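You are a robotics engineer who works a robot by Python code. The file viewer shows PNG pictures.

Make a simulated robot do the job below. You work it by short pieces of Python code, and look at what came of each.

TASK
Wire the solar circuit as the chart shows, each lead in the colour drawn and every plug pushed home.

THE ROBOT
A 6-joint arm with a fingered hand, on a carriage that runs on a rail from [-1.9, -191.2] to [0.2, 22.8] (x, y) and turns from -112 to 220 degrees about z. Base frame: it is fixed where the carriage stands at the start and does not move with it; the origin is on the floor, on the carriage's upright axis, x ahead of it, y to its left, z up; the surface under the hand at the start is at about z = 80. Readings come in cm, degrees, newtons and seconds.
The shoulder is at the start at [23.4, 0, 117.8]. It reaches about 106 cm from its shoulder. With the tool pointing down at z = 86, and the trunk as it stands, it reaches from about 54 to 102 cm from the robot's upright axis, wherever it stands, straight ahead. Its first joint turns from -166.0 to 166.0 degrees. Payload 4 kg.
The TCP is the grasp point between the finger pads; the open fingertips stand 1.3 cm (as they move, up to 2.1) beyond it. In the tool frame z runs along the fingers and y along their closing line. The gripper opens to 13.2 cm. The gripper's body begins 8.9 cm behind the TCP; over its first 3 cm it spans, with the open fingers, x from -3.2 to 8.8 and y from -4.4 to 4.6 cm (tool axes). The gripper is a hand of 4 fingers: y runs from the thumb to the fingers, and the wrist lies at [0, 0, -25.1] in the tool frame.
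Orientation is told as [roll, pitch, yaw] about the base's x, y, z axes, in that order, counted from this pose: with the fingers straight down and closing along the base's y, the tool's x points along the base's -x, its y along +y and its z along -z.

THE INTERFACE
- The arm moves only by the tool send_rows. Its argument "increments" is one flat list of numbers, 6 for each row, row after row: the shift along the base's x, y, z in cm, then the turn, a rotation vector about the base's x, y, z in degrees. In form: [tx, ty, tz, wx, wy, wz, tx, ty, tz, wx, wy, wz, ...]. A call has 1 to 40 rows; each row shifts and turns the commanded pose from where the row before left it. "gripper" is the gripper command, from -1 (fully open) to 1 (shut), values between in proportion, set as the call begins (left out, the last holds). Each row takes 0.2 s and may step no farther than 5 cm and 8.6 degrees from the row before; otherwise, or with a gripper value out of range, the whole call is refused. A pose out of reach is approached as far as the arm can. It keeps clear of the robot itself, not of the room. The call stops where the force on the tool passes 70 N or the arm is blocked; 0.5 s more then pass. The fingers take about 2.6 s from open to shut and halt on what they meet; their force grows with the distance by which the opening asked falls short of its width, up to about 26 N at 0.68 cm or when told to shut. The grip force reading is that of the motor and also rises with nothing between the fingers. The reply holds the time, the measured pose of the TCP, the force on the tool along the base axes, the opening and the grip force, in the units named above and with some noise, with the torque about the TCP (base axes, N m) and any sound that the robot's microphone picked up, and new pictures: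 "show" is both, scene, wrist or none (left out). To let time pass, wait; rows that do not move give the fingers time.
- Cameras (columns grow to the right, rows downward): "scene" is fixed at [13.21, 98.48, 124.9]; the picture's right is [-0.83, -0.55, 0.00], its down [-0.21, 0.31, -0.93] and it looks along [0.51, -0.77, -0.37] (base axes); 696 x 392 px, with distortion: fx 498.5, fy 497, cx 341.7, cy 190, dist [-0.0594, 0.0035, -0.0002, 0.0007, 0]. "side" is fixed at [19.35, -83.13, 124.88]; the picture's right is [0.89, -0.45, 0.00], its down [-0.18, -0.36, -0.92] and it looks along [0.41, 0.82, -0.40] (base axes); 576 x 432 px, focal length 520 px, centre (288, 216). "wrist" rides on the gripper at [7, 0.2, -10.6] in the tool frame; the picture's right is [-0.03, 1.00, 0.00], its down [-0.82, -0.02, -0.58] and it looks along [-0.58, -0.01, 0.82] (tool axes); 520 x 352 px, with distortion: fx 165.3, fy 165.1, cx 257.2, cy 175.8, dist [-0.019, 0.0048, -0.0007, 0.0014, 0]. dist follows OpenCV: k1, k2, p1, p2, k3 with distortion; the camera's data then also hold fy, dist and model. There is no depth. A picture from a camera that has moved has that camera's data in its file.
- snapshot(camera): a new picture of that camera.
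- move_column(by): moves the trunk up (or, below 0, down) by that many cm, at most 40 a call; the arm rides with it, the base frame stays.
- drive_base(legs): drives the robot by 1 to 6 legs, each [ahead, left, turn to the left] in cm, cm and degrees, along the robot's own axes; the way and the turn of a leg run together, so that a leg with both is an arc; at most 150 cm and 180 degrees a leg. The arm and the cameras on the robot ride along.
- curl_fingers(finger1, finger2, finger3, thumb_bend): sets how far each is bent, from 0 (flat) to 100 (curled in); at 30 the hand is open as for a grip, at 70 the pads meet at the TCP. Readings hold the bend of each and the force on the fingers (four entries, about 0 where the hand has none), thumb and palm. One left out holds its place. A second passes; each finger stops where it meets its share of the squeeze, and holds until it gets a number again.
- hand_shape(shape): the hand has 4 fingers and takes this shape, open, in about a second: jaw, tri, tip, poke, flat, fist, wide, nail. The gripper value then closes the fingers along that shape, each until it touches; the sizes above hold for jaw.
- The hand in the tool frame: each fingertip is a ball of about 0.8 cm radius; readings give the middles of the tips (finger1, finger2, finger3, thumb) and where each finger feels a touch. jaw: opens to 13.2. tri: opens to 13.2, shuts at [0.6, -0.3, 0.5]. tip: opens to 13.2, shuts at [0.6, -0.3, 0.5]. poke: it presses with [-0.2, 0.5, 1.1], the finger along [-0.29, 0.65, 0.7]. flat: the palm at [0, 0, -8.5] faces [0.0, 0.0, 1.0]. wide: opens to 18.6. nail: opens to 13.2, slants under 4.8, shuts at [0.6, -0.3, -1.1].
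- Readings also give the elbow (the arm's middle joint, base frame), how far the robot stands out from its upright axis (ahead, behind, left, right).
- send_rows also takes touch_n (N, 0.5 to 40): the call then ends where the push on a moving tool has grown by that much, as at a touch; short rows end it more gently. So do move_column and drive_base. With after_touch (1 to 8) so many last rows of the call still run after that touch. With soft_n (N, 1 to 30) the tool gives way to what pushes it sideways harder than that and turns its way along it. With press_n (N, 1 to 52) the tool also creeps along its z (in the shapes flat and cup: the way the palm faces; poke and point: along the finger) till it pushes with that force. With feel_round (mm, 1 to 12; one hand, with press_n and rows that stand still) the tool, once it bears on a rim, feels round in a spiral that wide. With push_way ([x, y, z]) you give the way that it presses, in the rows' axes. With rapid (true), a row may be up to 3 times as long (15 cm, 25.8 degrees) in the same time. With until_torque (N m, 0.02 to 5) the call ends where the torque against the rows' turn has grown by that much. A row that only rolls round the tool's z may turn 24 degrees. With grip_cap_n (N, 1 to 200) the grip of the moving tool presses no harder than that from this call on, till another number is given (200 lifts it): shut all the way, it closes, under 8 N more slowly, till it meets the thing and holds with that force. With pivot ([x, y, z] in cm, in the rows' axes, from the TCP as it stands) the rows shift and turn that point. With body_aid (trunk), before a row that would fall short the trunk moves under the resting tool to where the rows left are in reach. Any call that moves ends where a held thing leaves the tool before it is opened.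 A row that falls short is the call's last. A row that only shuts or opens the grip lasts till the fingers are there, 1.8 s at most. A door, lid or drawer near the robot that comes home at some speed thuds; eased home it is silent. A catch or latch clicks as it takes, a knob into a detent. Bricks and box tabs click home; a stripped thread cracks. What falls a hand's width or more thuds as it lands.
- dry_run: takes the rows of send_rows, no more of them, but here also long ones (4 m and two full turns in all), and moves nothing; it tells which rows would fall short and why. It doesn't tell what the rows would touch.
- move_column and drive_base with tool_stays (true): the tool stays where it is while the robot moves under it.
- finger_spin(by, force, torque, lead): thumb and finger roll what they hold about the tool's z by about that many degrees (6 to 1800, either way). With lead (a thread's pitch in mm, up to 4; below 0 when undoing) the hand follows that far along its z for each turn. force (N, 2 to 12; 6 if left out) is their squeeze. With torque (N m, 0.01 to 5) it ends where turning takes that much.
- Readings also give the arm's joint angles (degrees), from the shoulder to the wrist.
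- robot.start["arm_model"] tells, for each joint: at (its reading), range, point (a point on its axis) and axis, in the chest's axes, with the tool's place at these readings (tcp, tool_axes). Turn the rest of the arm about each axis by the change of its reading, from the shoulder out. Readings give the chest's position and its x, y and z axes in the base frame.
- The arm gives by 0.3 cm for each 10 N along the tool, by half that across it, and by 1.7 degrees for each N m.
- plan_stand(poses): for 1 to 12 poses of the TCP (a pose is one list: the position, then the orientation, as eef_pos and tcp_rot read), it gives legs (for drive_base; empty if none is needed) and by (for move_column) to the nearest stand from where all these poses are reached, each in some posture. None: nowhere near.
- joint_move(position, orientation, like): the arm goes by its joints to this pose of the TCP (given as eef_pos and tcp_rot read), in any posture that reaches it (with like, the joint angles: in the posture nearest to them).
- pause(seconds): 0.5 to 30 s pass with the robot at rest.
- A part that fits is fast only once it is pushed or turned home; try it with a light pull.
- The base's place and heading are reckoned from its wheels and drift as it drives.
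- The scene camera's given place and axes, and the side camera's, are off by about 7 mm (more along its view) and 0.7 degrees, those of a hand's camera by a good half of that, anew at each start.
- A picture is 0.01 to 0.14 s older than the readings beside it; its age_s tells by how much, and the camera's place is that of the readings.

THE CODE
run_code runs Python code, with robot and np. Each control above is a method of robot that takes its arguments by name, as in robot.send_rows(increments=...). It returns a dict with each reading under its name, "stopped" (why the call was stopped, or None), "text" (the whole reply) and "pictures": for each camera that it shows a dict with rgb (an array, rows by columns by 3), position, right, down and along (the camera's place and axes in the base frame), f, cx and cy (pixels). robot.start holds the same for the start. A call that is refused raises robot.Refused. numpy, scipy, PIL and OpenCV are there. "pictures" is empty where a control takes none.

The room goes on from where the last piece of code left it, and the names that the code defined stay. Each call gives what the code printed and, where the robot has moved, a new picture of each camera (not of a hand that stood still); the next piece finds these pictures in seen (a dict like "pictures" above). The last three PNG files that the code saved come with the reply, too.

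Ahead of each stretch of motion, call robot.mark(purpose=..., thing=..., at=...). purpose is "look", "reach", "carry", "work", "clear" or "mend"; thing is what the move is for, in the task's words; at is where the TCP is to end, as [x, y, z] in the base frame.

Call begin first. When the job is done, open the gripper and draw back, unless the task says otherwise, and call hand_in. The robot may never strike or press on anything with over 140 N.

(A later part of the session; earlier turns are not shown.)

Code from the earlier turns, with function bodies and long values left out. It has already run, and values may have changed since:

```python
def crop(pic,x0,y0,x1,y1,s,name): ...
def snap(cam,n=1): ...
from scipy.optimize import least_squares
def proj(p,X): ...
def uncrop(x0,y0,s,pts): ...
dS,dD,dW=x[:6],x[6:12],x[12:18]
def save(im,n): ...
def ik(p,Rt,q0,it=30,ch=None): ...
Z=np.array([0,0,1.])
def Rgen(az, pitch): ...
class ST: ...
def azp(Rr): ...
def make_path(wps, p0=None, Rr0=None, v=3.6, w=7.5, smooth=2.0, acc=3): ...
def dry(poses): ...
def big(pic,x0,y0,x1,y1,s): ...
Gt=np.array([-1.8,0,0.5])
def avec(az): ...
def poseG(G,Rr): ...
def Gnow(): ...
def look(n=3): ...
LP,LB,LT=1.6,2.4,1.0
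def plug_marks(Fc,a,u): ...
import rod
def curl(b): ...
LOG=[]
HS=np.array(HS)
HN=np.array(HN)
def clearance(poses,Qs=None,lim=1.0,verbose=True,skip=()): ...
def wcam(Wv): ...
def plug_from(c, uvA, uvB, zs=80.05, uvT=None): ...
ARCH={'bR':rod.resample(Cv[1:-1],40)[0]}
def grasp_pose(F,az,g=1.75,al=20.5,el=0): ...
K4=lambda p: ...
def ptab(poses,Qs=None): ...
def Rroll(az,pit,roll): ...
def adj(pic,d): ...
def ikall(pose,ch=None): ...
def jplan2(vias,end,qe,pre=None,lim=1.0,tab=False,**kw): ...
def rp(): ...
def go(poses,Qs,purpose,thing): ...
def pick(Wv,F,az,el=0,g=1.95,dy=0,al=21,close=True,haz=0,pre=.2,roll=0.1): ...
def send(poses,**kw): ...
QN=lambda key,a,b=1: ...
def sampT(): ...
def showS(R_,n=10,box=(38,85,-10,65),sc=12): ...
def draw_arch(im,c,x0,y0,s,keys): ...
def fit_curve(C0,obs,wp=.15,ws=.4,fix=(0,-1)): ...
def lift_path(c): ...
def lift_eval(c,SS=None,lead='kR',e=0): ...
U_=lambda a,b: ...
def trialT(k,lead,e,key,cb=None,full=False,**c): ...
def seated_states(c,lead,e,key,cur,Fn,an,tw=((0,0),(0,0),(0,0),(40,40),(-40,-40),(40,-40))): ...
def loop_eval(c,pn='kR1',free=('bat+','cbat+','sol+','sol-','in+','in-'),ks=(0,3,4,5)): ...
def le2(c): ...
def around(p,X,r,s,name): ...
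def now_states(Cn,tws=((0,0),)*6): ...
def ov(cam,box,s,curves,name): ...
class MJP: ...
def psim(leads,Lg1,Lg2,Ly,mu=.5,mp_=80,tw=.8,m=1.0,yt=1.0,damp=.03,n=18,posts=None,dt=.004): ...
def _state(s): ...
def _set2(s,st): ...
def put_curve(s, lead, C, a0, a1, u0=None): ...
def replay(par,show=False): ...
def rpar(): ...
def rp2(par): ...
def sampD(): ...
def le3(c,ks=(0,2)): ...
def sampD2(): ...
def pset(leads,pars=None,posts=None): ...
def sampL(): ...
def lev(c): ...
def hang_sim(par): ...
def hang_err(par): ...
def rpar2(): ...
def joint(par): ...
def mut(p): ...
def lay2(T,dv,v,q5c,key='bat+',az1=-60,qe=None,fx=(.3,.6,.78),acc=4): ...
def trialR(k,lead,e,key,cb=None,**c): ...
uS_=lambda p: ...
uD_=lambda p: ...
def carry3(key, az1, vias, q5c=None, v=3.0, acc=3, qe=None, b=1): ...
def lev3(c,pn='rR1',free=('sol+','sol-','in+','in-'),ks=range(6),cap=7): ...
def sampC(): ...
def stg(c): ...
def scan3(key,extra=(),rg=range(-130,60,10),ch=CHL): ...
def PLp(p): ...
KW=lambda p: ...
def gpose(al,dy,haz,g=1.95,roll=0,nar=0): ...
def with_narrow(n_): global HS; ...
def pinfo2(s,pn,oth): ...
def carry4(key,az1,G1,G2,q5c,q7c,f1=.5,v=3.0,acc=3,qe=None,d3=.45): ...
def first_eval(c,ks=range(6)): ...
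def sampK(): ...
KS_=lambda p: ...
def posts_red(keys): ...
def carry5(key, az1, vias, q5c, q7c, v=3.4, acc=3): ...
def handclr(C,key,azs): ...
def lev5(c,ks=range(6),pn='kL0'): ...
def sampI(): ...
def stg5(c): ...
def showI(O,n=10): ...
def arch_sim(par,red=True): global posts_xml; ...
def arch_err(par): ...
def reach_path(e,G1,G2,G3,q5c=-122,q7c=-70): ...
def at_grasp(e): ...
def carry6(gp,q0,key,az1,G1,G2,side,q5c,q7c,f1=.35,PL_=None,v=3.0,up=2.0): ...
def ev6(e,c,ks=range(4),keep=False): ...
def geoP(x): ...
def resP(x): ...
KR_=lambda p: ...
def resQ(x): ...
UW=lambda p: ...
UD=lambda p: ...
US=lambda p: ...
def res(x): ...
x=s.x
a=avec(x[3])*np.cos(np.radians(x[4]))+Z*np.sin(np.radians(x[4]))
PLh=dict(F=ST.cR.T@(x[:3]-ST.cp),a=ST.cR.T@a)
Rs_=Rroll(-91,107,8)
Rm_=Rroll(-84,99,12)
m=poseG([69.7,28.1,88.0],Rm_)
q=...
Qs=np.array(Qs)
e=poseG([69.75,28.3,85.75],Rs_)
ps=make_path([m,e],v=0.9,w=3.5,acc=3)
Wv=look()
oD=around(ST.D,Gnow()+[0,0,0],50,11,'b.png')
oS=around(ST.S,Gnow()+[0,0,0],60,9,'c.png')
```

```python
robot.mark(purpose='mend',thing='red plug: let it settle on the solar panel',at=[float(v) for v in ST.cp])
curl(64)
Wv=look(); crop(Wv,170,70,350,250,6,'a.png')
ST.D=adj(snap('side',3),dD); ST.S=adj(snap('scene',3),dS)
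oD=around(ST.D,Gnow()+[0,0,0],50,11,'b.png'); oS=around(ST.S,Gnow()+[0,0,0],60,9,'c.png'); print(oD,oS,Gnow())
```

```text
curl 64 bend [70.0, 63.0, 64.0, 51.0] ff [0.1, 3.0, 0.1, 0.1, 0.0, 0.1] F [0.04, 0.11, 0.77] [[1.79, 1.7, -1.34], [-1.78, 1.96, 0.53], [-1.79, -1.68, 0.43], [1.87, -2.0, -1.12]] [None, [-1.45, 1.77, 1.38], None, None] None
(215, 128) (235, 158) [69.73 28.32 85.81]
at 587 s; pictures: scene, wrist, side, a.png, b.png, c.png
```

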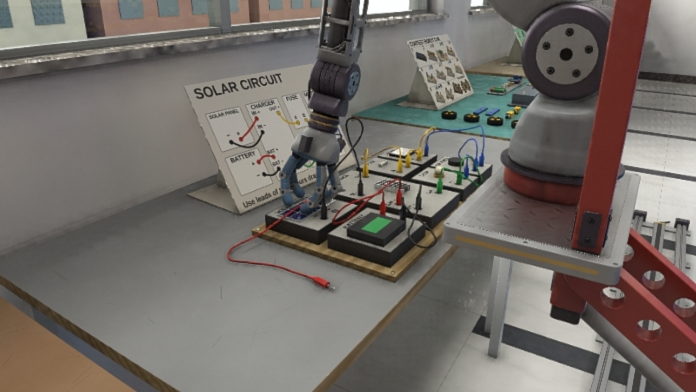

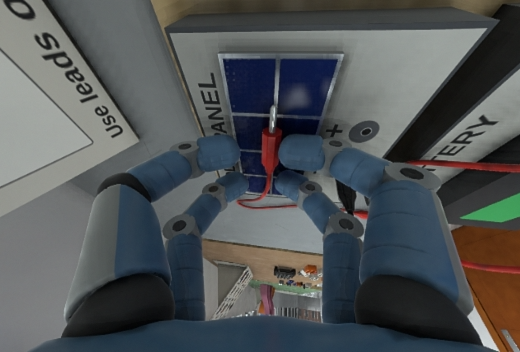

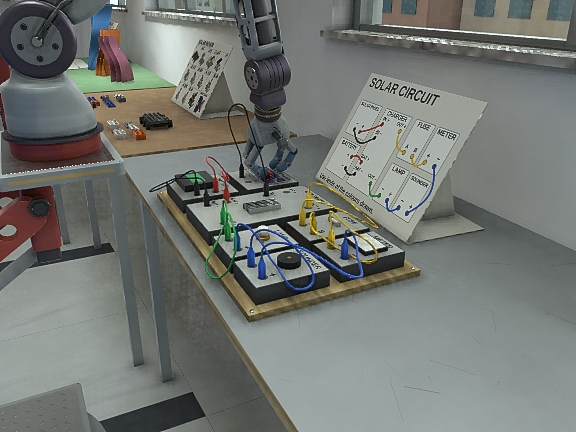

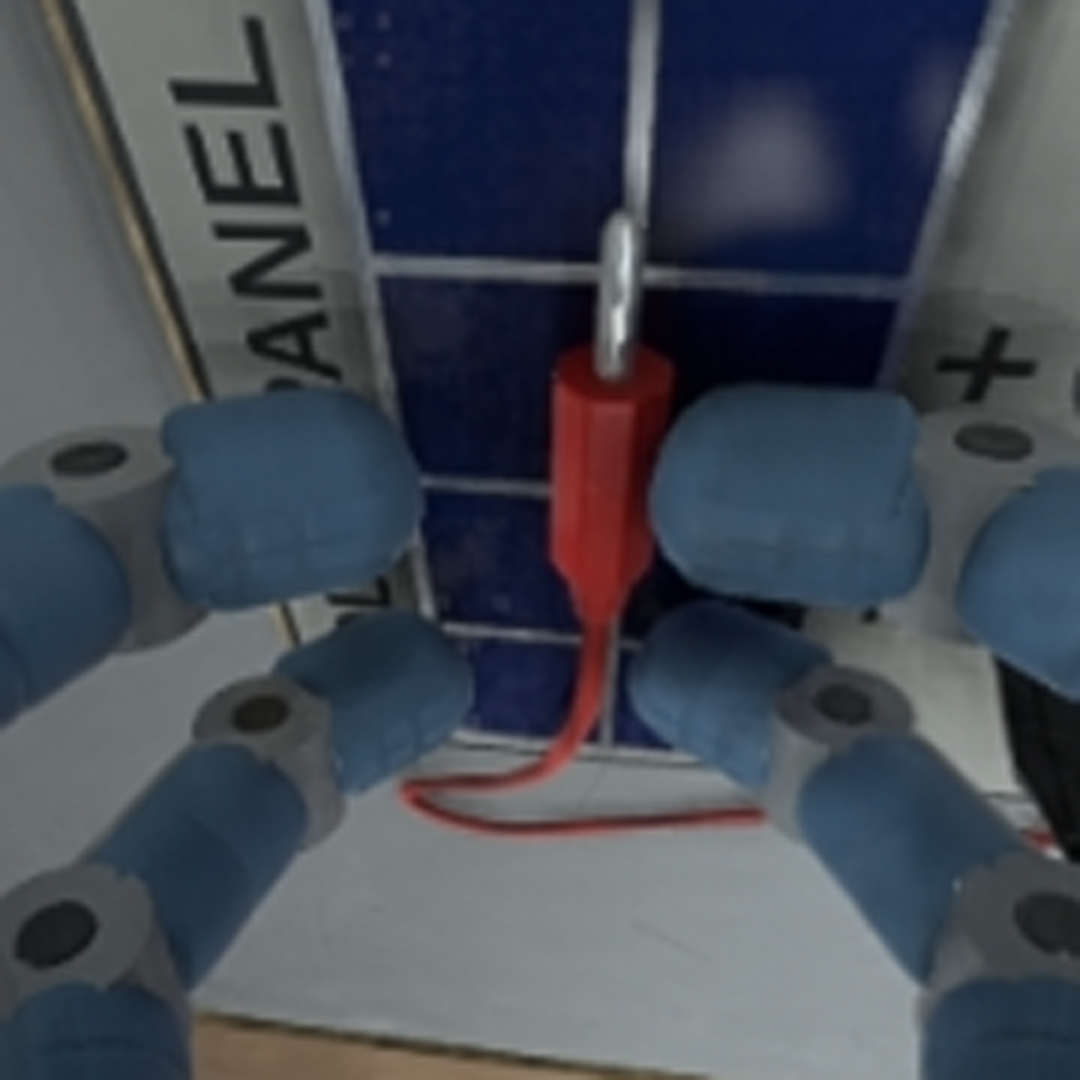

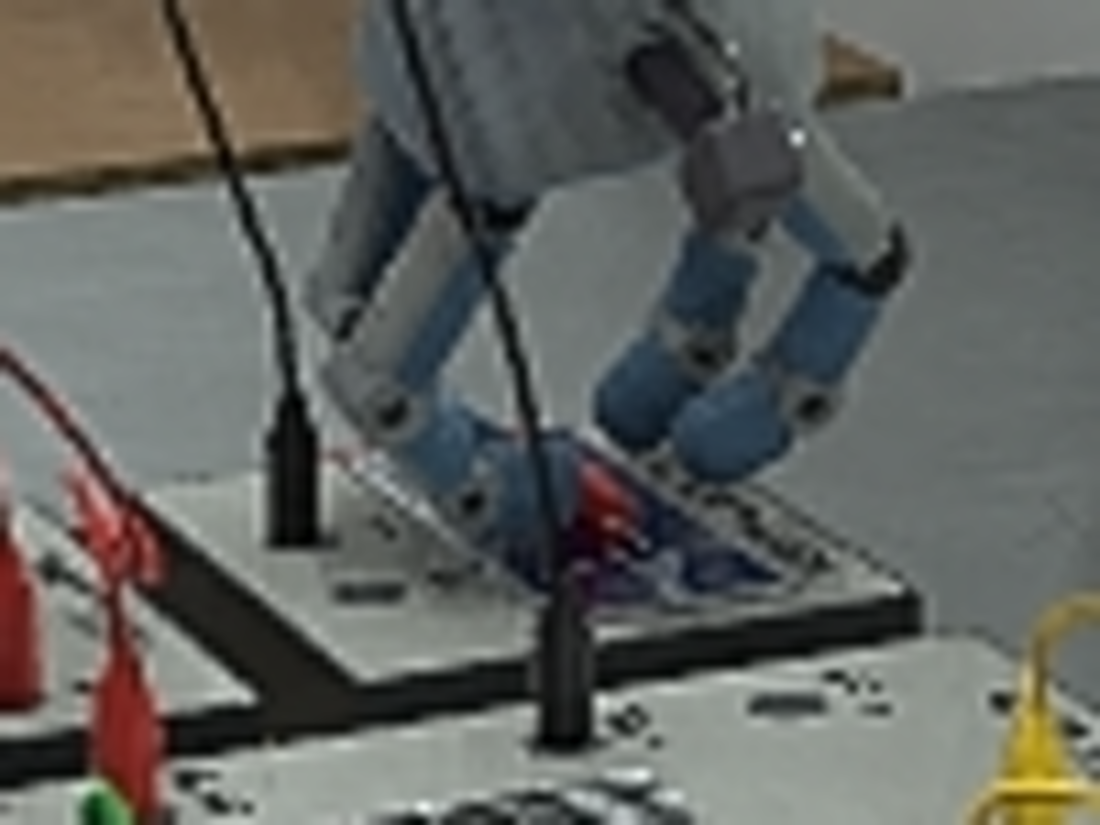

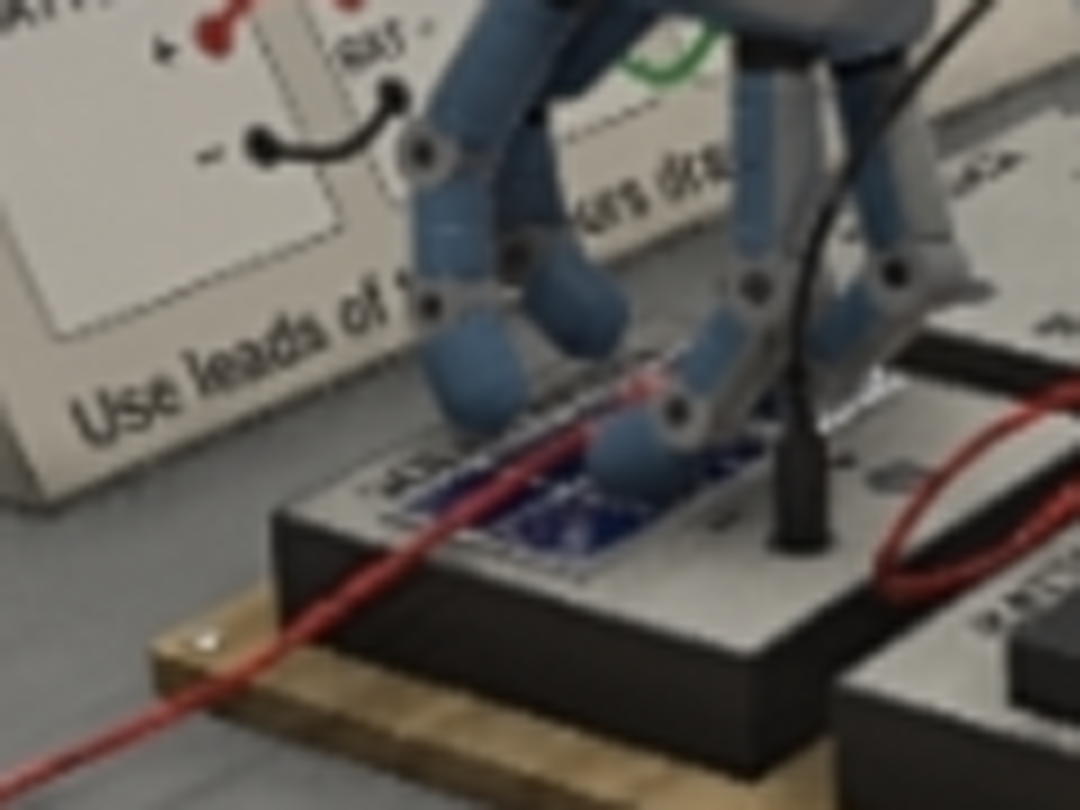

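```python
U6=lambda p: uncrop(170,70,6,p)
Fq,azq=plug_from(wcam(Wv),U6([[611,402]]),U6([[596,625]]),zs=84.45,uvT=U6([[622,210]]))
hp=grasp_pose(Fq,azq,g=1.95,al=24); print(ikall(hp)); clearance([hp],lim=2.5)
for haz in (0,-3,-6):
    h2=poseG(hp[0]+hp[1]@Gt,Rgen(azq+haz,24)); print(haz); clearance([h2],lim=2.0)
hp=(hp[0]+[0,0,3],hp[1]); qe=ikall(hp)[0]
print(ST.q,qe)
```

```text
pin 1.66 F [68.97 23.85 85.  ] az -91.5 len 3.85
[array([ -29.53,   63.65,  102.3 ,  -54.6 ,   73.73, -102.51]), array([-29.53,  63.65, 102.3 , 125.4 , -73.73,  77.49])]
close: [(('dist', 'box1'), (0.25, 0)), (('tip', 'box1'), (0.32, 0)), (('mid', 'plug sol-'), (0.77, 0)), (('mid', 'box1'), (0.99, 0)), (('prox', 'plug sol-'), (1.04, 0)), (('dist', 'plug sol-'), (1.23, 0)), (('idle', 'plug sol-'), (1.44, 0)), (('prox', 'box1'), (2.07, 0))]
0
close: [(('dist', 'box1'), (0.25, 0)), (('tip', 'box1'), (0.32, 0)), (('mid', 'plug sol-'), (0.77, 0)), (('mid', 'box1'), (0.99, 0)), (('prox', 'plug sol-'), (1.04, 0)), (('dist', 'plug sol-'), (1.23, 0)), (('idle', 'plug sol-'), (1.44, 0))]
-3
close: [(('dist', 'box1'), (0.25, 0)), (('tip', 'box1'), (0.32, 0)), (('mid', 'plug sol-'), (0.96, 0)), (('mid', 'box1'), (0.99, 0)), (('dist', 'plug sol-'), (1.25, 0)), (('prox', 'plug sol-'), (1.35, 0)), (('idle', 'plug sol-'), (1.46, 0))]
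-6
close: [(('dist', 'box1'), (0.25, 0)), (('tip', 'box1'), (0.32, 0)), (('mid', 'box1'), (0.99, 0)), (('mid', 'plug sol-'), (1.15, 0)), (('dist', 'plug sol-'), (1.29, 0)), (('idle', 'plug sol-'), (1.46, 0)), (('prox', 'plug sol-'), (1.66, 0))]
[   4.6   43.2  126.4 -101.4  -17.9  -81.2] [ -29.53   59.88  104.31  -54.2    74.76 -104.  ]
at 587 s; pictures: none, as the robot has not moved
```

```python
haz=-2
h2=grasp_pose(Fq,azq,g=1.95,al=24); hp=poseG(h2[0]+h2[1]@Gt+[0,0,2.6],Rgen(azq+haz,24)); qe=ikall(hp)[0]
poses,Qs=jplan2([([70.5,28.0,88.0],(-98,-11,-83)),([71.2,27.2,88.6],(-95,11,-85)),([70.4,26.3,88.8],(-72,45,-95))],hp,qe,pre=(ST.cp+[0.1,0,1.2],ST.cR),up=0.5,v=2.5,w=8.2,acc=3,tab=True,lim=1.5)
```

```text
rows 14 margin [135.  57.  18.  62.  39.  68.] q6 nearest 0: 4.0 end [ -29.   61.  103.  -53.   76. -104.]
close: [(('dist', 'box1'), (1.28, 0)), (('tip', 'box1'), (1.3, 0)), (('mid', 'plug sol-'), (1.43, 13)), (('dist', 'plug sol-'), (1.45, 13))]
soft [2, 2, 2, 2, 3, 3, 2, 2, 2, 2, 2, 1, 1, 1]
0 [69.96 28.25 86.48] [-91. 106.] roll -9 [   4.   42.  127. -102.  -16.  -81.]
1 [70.42 28.08 87.5 ] [-90. 101.] roll -11 [   2.   40.  128. -100.  -12.  -82.]
2 [70.71 27.77 87.79] [-87.  94.] roll -12 [ -2.  38. 129. -97.  -4. -84.]
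3 [70.97 27.46 88.01] [-84.  86.] roll -14 [ -6.  38. 129. -96.   4. -84.]
4 [71.25 27.18 88.35] [-81.  78.] roll -14 [-10.  38. 129. -94.  12. -86.]
5 [71.29 26.94 88.45] [-80.  70.] roll -14 [-14.  38. 129. -89.  20. -88.]
6 [71.08 26.68 88.55] [-79.  63.] roll -13 [-18.  40. 127. -84.  28. -90.]
7 [70.97 26.4  88.59] [-79.  56.] roll -11 [-21.  42. 125. -78.  36. -92.]
8 [70.7  26.2  88.66] [-80.  49.] roll -9 [-24.  45. 122. -73.  44. -95.]
9 [70.41 26.   88.62] [-82.  42.] roll -7 [-26.  48. 119. -68.  52. -97.]
10 [70.02 25.87 88.54] [-84.  36.] roll -5 [ -28.   52.  114.  -63.   60. -100.]
11 [69.67 25.7  88.42] [-88.  30.] roll -2 [ -29.   56.  109.  -58.   68. -102.]
12 [69.29 25.72 88.13] [-92.  26.] roll -1 [ -29.   59.  105.  -54.   73. -104.]
13 [69.02 25.8  87.82] [-94.  24.] roll 0 [ -29.   61.  103.  -53.   76. -104.]
at 587 s; pictures: none, as the robot has not moved
```

```python
r=go(poses,Qs,'mend','red plug on the solar panel: grip it anew')
Wv=look(); crop(Wv,225,135,305,225,12,'a.png'); print(Gnow(),azp(ST.R))
ST.D=adj(snap('side',3),dD); ST.S=adj(snap('scene',3),dS)
oS=around(ST.S,Gnow()+[0,0,-1],60,9,'c.png')
```

```text
dry: every row is in reach
fingertips at the last pose, as now bent (base frame): [[67.2, 26.2, 91.8], [67.1, 25.9, 87.8], [70.7, 25.8, 87.8], [71.0, 25.8, 91.8]]
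t 590.4 stop None pos [69.03, 25.59, 89.63] rot [0.1, 66.1, 86.0] F [-0.4, 0.3, 0.4] w 2.28 g 0.2 ff [0.0, 0.1, 0.1, 0.1, 0.0, 0.1] q [-28.9, 60.9, 0.0, 102.4, -52.2, 75.9, -104.4]
   err [ 0.02  0.06 -0.04] [-0.1   0.05 -0.55]
[69.05 25.86 87.78] (np.float64(-94.09142541076093), np.float64(23.89996237070946))
at 590 s; pictures: scene, wrist, side, a.png, c.png
```

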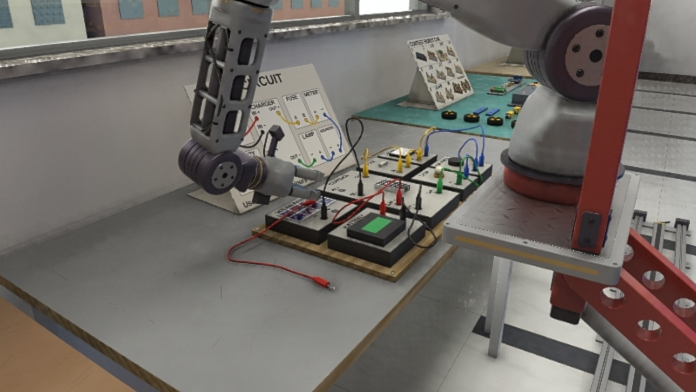

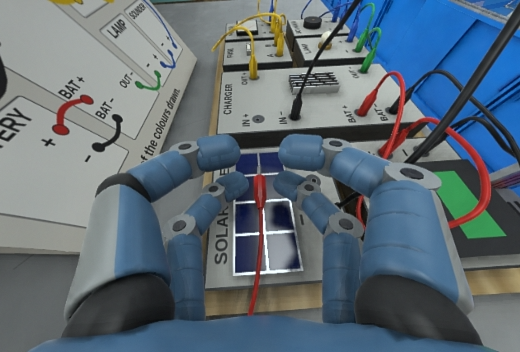

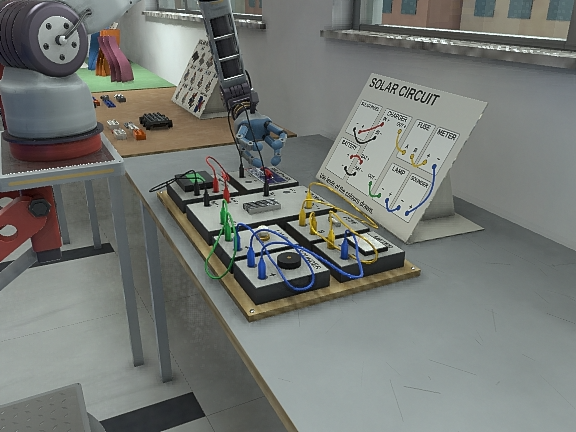

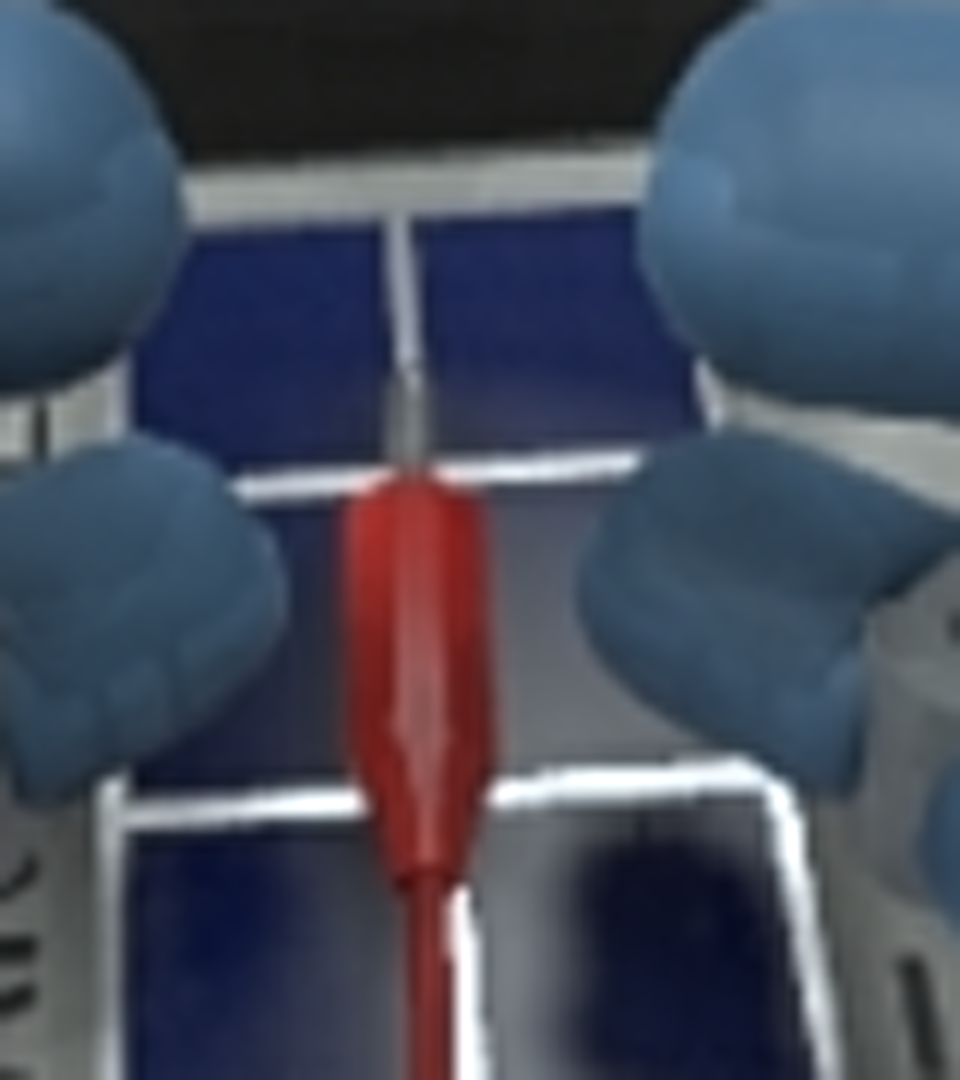

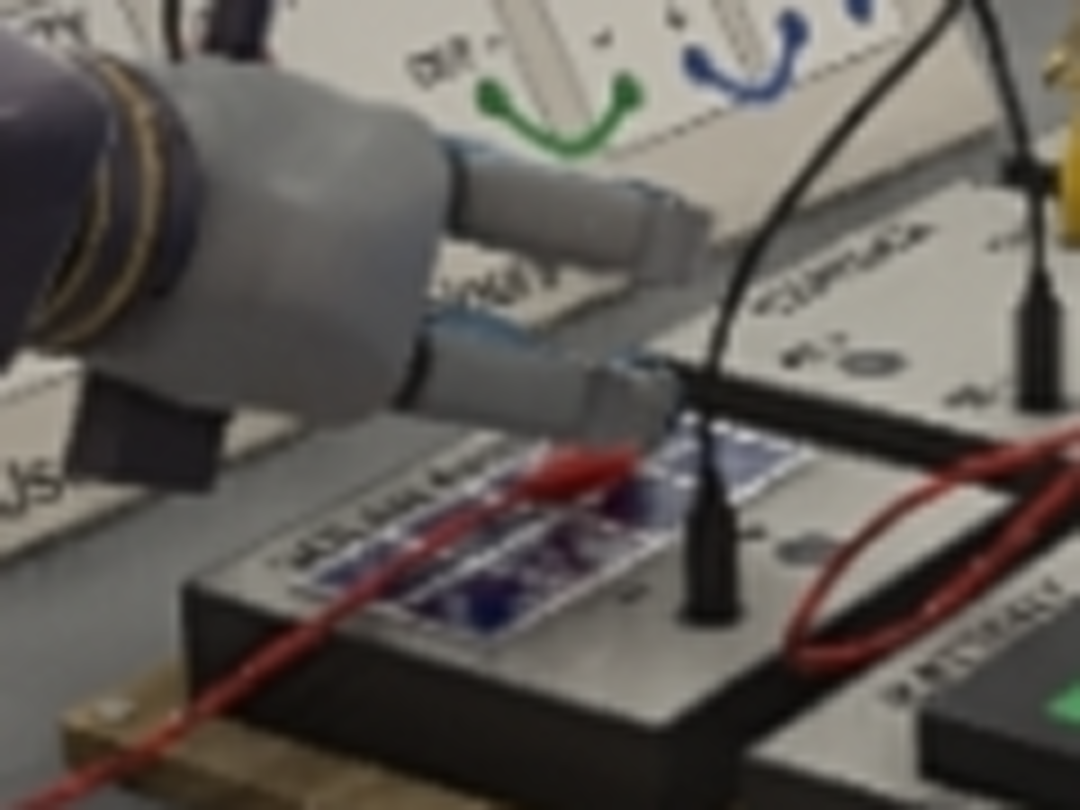

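```python
F1,az1=Fq.copy(),azq
Fq,azq=plug_from(wcam(Wv),K4([[413,470]]),K4([[428,882]]),zs=84.45,uvT=K4([[407,365]]))
wc2=wcam(Wv)
# elevation check from the scene picture
US=lambda p: uncrop(oS[0],oS[1],9,p)
def res(x):
    a=avec(x[3])*np.cos(np.radians(x[4]))+Z*np.sin(np.radians(x[4])); u=np.cross(np.cross(a,Z),a); F_=x[:3]
    return np.r_[(proj(wc2,plug_marks(F_,a,u)[[0,1,3]])-K4([[407,365],[413,470],[428,882]])).ravel()/.3,(min(F_[2],F_[2]-2.4*a[2])-85.0)/.05]
s=least_squares(res,np.r_[Fq,azq,0]); print(s.x,s.fun)
print([ (l['finger forces'],l.get('bend')) for l in LOG if l.get('bend') and l['bend'][1]>64.6 and l['bend'][1]<70 and l['finger forces'][1]>2][-60::4])
```

```text
pin 1.39 F [68.97 23.5  85.  ] az -92.7 len 3.43
[ 68.98  23.61  85.02 -92.79  -3.59] [ 0.14 -0.93 -0.17  2.    0.04 -0.94  0.32]
[([0.0, 7.7, 7.3, 0.0, 0.0, 0.0], [70.0, 69.0, 69.0, 96.0]), ([0.0, 6.9, 6.7, 0.1, 0.0, 0.1], [70.0, 66.0, 71.0, 52.0]), ([0.0, 7.5, 7.4, 0.0, 0.0, 0.1], [70.0, 69.0, 69.0, 97.0]), ([0.1, 12.1, 11.3, 0.0, 0.1, 0.0], [70.0, 69.0, 69.0, 51.0]), ([0.1, 5.0, 4.9, 0.0, 0.0, 0.0], [70.0, 67.0, 70.0, 52.0]), ([0.0, 13.4, 12.6, 0.0, 0.1, 0.0], [70.0, 69.0, 70.0, 51.0]), ([0.1, 9.0, 9.5, 0.0, 0.1, 0.0], [70.0, 68.0, 69.0, 50.0]), ([0.0, 4.9, 4.8, 0.0, 0.0, 0.0], [70.0, 69.0, 68.0, 52.0]), ([0.0, 12.5, 13.1, 0.0, 0.1, 0.0], [70.0, 69.0, 69.0, 51.0]), ([0.0, 13.7, 10.5, 0.0, 0.0, 0.0], [70.0, 69.0, 70.0, 51.0]), ([0.1, 4.2, 4.7, 0.1, 0.0, 0.0], [70.0, 69.0, 69.0, 95.0]), ([0.0, 4.4, 4.4, 0.1, 0.1, 0.0], [70.0, 68.0, 71.0, 52.0]), ([0.1, 13.6, 9.0, 0.0, 0.0, 0.0], [70.0, 65.0, 73.0, 52.0]), ([0.0, 5.6, 3.3, 0.1, 0.1, 0.0], [70.0, 67.0, 70.0, 52.0]), ([0.1, 7.2, 7.9, 0.0, 0.1, 0.1], [70.0, 69.0, 69.0, 95.0])]
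at 590 s; pictures: none, as the robot has not moved
```

```python
Fq=np.array([68.97,23.6,85.0]); azq=-92.5
robot.mark(purpose='reach',thing='red plug on the solar panel',at=[float(v) for v in grasp_pose(Fq,azq,g=1.95,al=24)[0]])
Wg=pick(Wv,Fq,azq,al=24,dy=0,roll=-0.3,close=False,pre=0.12)
print(LOG[-1]['finger forces'],LOG[-1]['fingertips'])
```

```text
close: [(('dist', 'box1'), (0.21, 0)), (('tip', 'box1'), (0.28, 0))]
t 593.8 stop None pos [69.09, 25.44, 87.24] rot [-0.2, 66.1, 87.4] F [-0.3, 1.2, 6.8] w 2.32 g 2.6 ff [0.0, 2.2, 3.7, 0.0, 0.0, 0.0] q [-28.8, 63.7, 0.0, 101.7, -54.1, 74.3, -102.8]
   err [-0.05  0.28  0.82] [-0.11 -0.32 -0.43]
G [69.1  25.71 85.39] mean [0.49, 0.61, 4.29] [None, [-2.32, 1.74, 1.59], [-2.24, -1.61, 1.62], None]
NOT CLOSED
[0.0, 2.2, 3.7, 0.0, 0.0, 0.0] [[1.79, 1.7, -1.34], [-1.8, 1.81, 0.63], [-1.81, -1.59, 0.74], [1.87, -2.0, -1.12]]
at 594 s; pictures: scene, wrist, side, a.png
```

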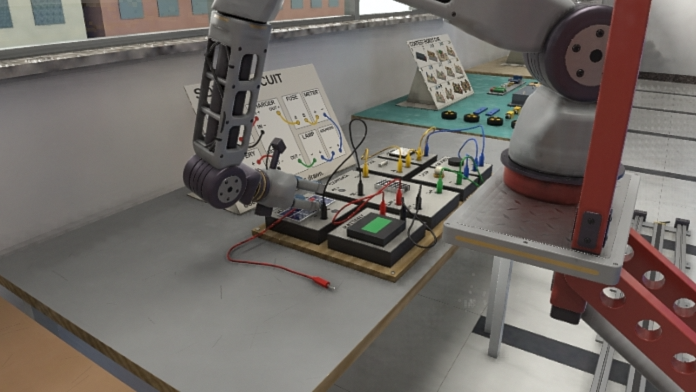

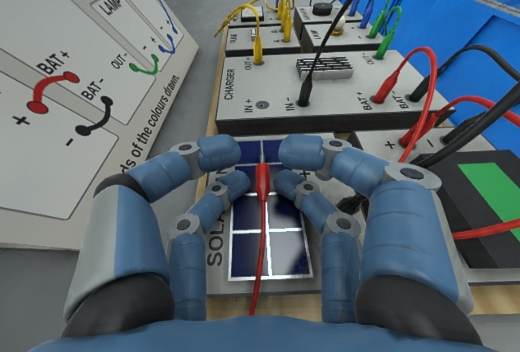

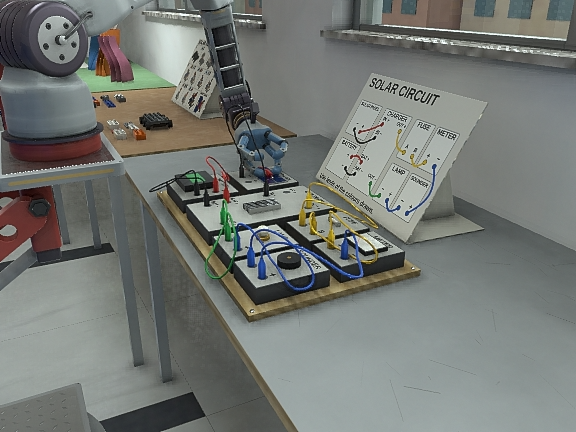

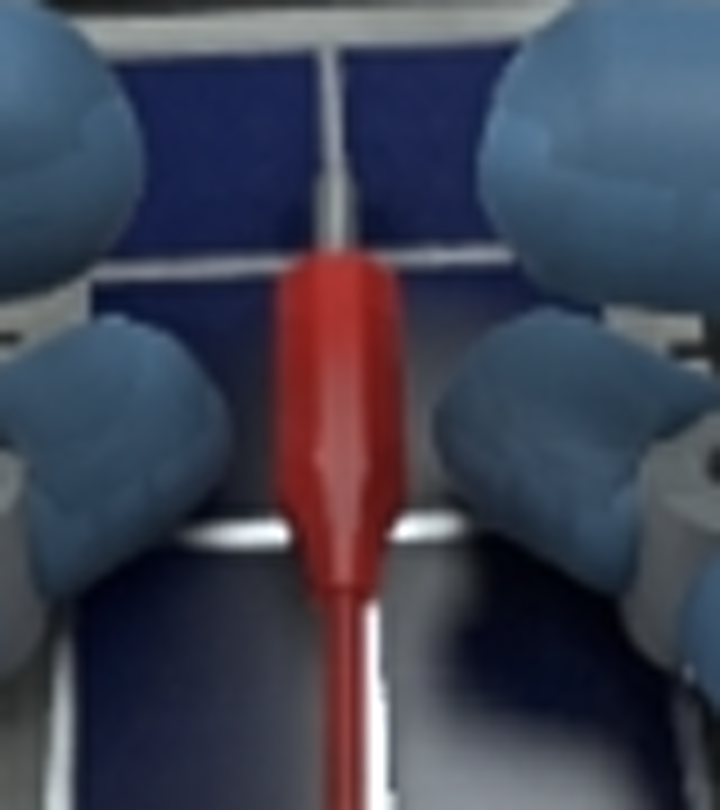

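```python
for i in range(1,len(LOG)):
    a,b=LOG[i-1],LOG[i]
    if a.get('bend') and b.get('bend') and a['bend'][1]<66 and b['bend'][1]>=65 and b['finger forces'][1]>2.5 and b['finger forces'][2]>2.5 and abs(a['tcp_rot'][1])>55 and (b['fingertips'][1][1]-b['fingertips'][2][1])<3.0:
        nx=LOG[i+1] if i+1<len(LOG) else b
        print('t%.0f'%b['time'],'pre',a['finger forces'][1:3],a.get('mean force'),a['fingertips'][1:3],'| post',b['finger forces'][1:3],b['fingertips'][1:3],b.get('touch')[1:3] if b.get('touch') else None,'| next',nx['finger forces'][1:3],str(nx['stopped'])[:25])
```

```text
t59 pre [4.9, 0.9] [1.15, -0.31, 5.66] [[-1.81, 1.83, 0.53], [-1.78, -1.83, 0.43]] | post [8.8, 4.3] [[-1.87, 1.32, 0.35], [-1.72, -0.95, 0.31]] [[-2.06, 1.03, 0.82], [-1.85, -0.41, 0.33]] | next [4.6, 4.5] None
t83 pre [5.5, 1.2] [-0.34, -1.06, 5.86] [[-1.77, 1.67, 0.62], [-1.84, -1.86, 0.45]] | post [5.0, 6.6] [[-1.8, 1.1, 0.41], [-1.85, -1.34, 0.45]] [[-2.01, 0.71, 0.56], [-2.15, -0.89, 0.75]] | next [4.2, 4.2] None
t110 pre [1.7, 4.0] [-0.97, 0.67, 5.21] [[-1.88, 1.79, 0.47], [-1.85, -1.84, 0.46]] | post [4.1, 9.1] [[-1.78, 1.11, 0.42], [-1.85, -1.25, 0.38]] [[-1.79, 0.48, 0.39], [-2.15, -0.96, 0.88]] | next [4.3, 4.3] None
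t149 pre [3.2, 6.8] [-0.96, 0.03, 9.55] [[-1.77, 1.82, 0.59], [-1.76, -1.78, 0.62]] | post [4.3, 11.4] [[-1.8, 0.99, 0.28], [-1.72, -1.3, 0.43]] [[-1.95, 0.44, 0.28], [-2.13, -1.01, 0.92]] | next [5.9, 5.9] None
t212 pre [0.0, 8.7] [-0.13, 0.4, 7.48] [[-1.78, 1.82, 0.5], [-1.78, -1.83, 0.64]] | post [7.3, 14.5] [[-1.82, 0.74, 0.25], [-1.84, -1.51, 0.51]] [[-1.84, 0.1, 0.3], [-2.23, -1.27, 0.92]] | next [7.0, 6.9] None
t240 pre [5.8, 0.1] [0.05, -0.13, 5.2] [[-1.78, 1.85, 0.6], [-1.85, -1.79, 0.48]] | post [11.5, 7.3] [[-1.75, 1.47, 0.49], [-1.82, -0.76, 0.23]] [[-1.99, 1.06, 0.76], [-1.96, -0.19, 0.25]] | next [7.1, 6.9] None
t282 pre [4.8, 1.2] [0.07, -1.05, 6.49] [[-1.78, 1.68, 0.62], [-1.75, -1.84, 0.47]] | post [4.4, 8.1] [[-1.73, 1.04, 0.28], [-1.84, -1.33, 0.36]] [[-1.98, 0.41, 0.23], [-2.07, -1.05, 0.8]] | next [4.4, 4.5] None
t316 pre [1.8, 4.3] [-0.23, 0.04, 5.96] [[-1.81, 1.68, 0.48], [-1.82, -1.63, 0.44]] | post [10.0, 5.1] [[-1.75, 1.32, 0.35], [-1.78, -1.01, 0.29]] [[-2.07, 0.79, 0.92], [-1.95, -0.39, 0.36]] | next [5.1, 5.0] None
t347 pre [3.6, 3.5] [0.28, 0.72, 6.13] [[-1.79, 1.89, 0.58], [-1.79, -1.72, 0.5]] | post [4.4, 8.8] [[-1.82, 1.02, 0.22], [-1.77, -1.31, 0.46]] [[-1.95, 0.45, 0.21], [-2.08, -0.91, 0.88]] | next [3.5, 3.4] None
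t379 pre [2.3, 5.8] [-0.63, -0.31, 6.89] [[-1.83, 1.66, 0.61], [-1.77, -1.64, 0.55]] | post [4.3, 9.7] [[-1.76, 1.06, 0.37], [-1.76, -1.32, 0.46]] [[-1.78, 0.55, 0.42], [-2.11, -0.89, 0.97]] | next [4.8, 4.9] None
t414 pre [4.4, 1.6] [0.34, -0.14, 6.33] [[-1.73, 1.8, 0.56], [-1.79, -1.85, 0.49]] | post [4.8, 6.9] [[-1.73, 1.17, 0.27], [-1.82, -1.19, 0.34]] [[-1.91, 0.74, 0.47], [-2.04, -0.76, 0.78]] | next [4.7, 4.6] None
t448 pre [3.1, 1.7] [0.19, -0.01, 5.37] [[-1.78, 1.76, 0.48], [-1.8, -1.83, 0.53]] | post [4.3, 8.1] [[-1.81, 1.05, 0.27], [-1.83, -1.39, 0.48]] [[-1.88, 0.39, 0.4], [-2.13, -1.0, 0.83]] | next [4.1, 4.2] None
t481 pre [7.6, 0.3] [0.67, -0.96, 6.45] [[-1.83, 1.65, 0.65], [-1.75, -1.87, 0.5]] | post [10.7, 3.9] [[-1.74, 1.43, 0.52], [-1.78, -0.82, 0.22]] [[-2.21, 1.12, 1.09], [-1.88, -0.29, 0.24]] | next [4.3, 4.7] None
t508 pre [5.6, 0.0] [-0.11, -0.06, 6.27] [[-1.79, 1.72, 0.54], [-1.89, -1.69, 0.48]] | post [13.6, 9.0] [[-1.82, 1.69, 0.55], [-1.79, -0.49, 0.11]] [[-2.16, 1.4, 0.93], [-1.99, 0.1, 0.19]] | next [0.0, 0.0] stopped in row 4: the hel
t518 pre [1.6, 3.6] [-0.4, 1.5, 6.68] [[-1.79, 1.82, 0.47], [-1.8, -1.83, 0.47]] | post [3.1, 6.5] [[-1.81, 0.87, 0.24], [-1.82, -1.41, 0.32]] [[-1.86, 0.29, 0.27], [-2.09, -1.15, 0.83]] | next [3.2, 3.3] None
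t543 pre [1.1, 2.4] None [[-1.77, 1.91, 0.49], [-1.83, -2.0, 0.64]] | post [5.6, 3.3] [[-1.82, 1.45, 0.34], [-1.76, -1.03, 0.35]] [[-2.07, 0.92, 0.83], [-1.94, -0.37, 0.36]] | next [3.1, 3.1] None
t566 pre [0.2, 6.5] [0.68, -0.44, 6.84] [[-1.8, 1.74, 0.48], [-1.74, -1.84, 0.46]] | post [9.3, 14.0] [[-1.79, 0.59, 0.15], [-1.74, -1.67, 0.46]] [[-1.92, -0.06, 0.25], [-2.11, -1.24, 0.83]] | next [0.0, 0.0] stopped in row 9: the hel
t577 pre [0.6, 0.1] None [[-1.87, 1.85, 0.65], [-1.75, -1.78, 0.38]] | post [8.4, 8.2] [[-1.83, 1.13, 0.31], [-1.78, -1.08, 0.32]] [[-1.84, 0.6, 0.31], [-1.76, -0.57, 0.27]] | next [0.0, 0.0] stopped in row 16: the he
at 594 s; pictures: none, as the robot has not moved
```

```python
curl(75); Wg2=look(2); save(np.hstack([big(Wg,225,135,305,225,9),big(Wg2,225,135,305,225,9)]),'a.png')
```

```text
curl 75 bend [70.0, 68.0, 69.0, 51.0] ff [0.1, 5.5, 7.2, 0.0, 0.0, 0.1] F [0.41, 0.09, 3.8] [[1.79, 1.7, -1.34], [-1.79, 1.2, 0.38], [-1.78, -1.06, 0.48], [1.87, -2.0, -1.12]] [None, [-1.88, 0.66, 0.61], [-2.02, -0.63, 0.79], None] None
at 595 s; pictures: scene, wrist, side, a.png
```

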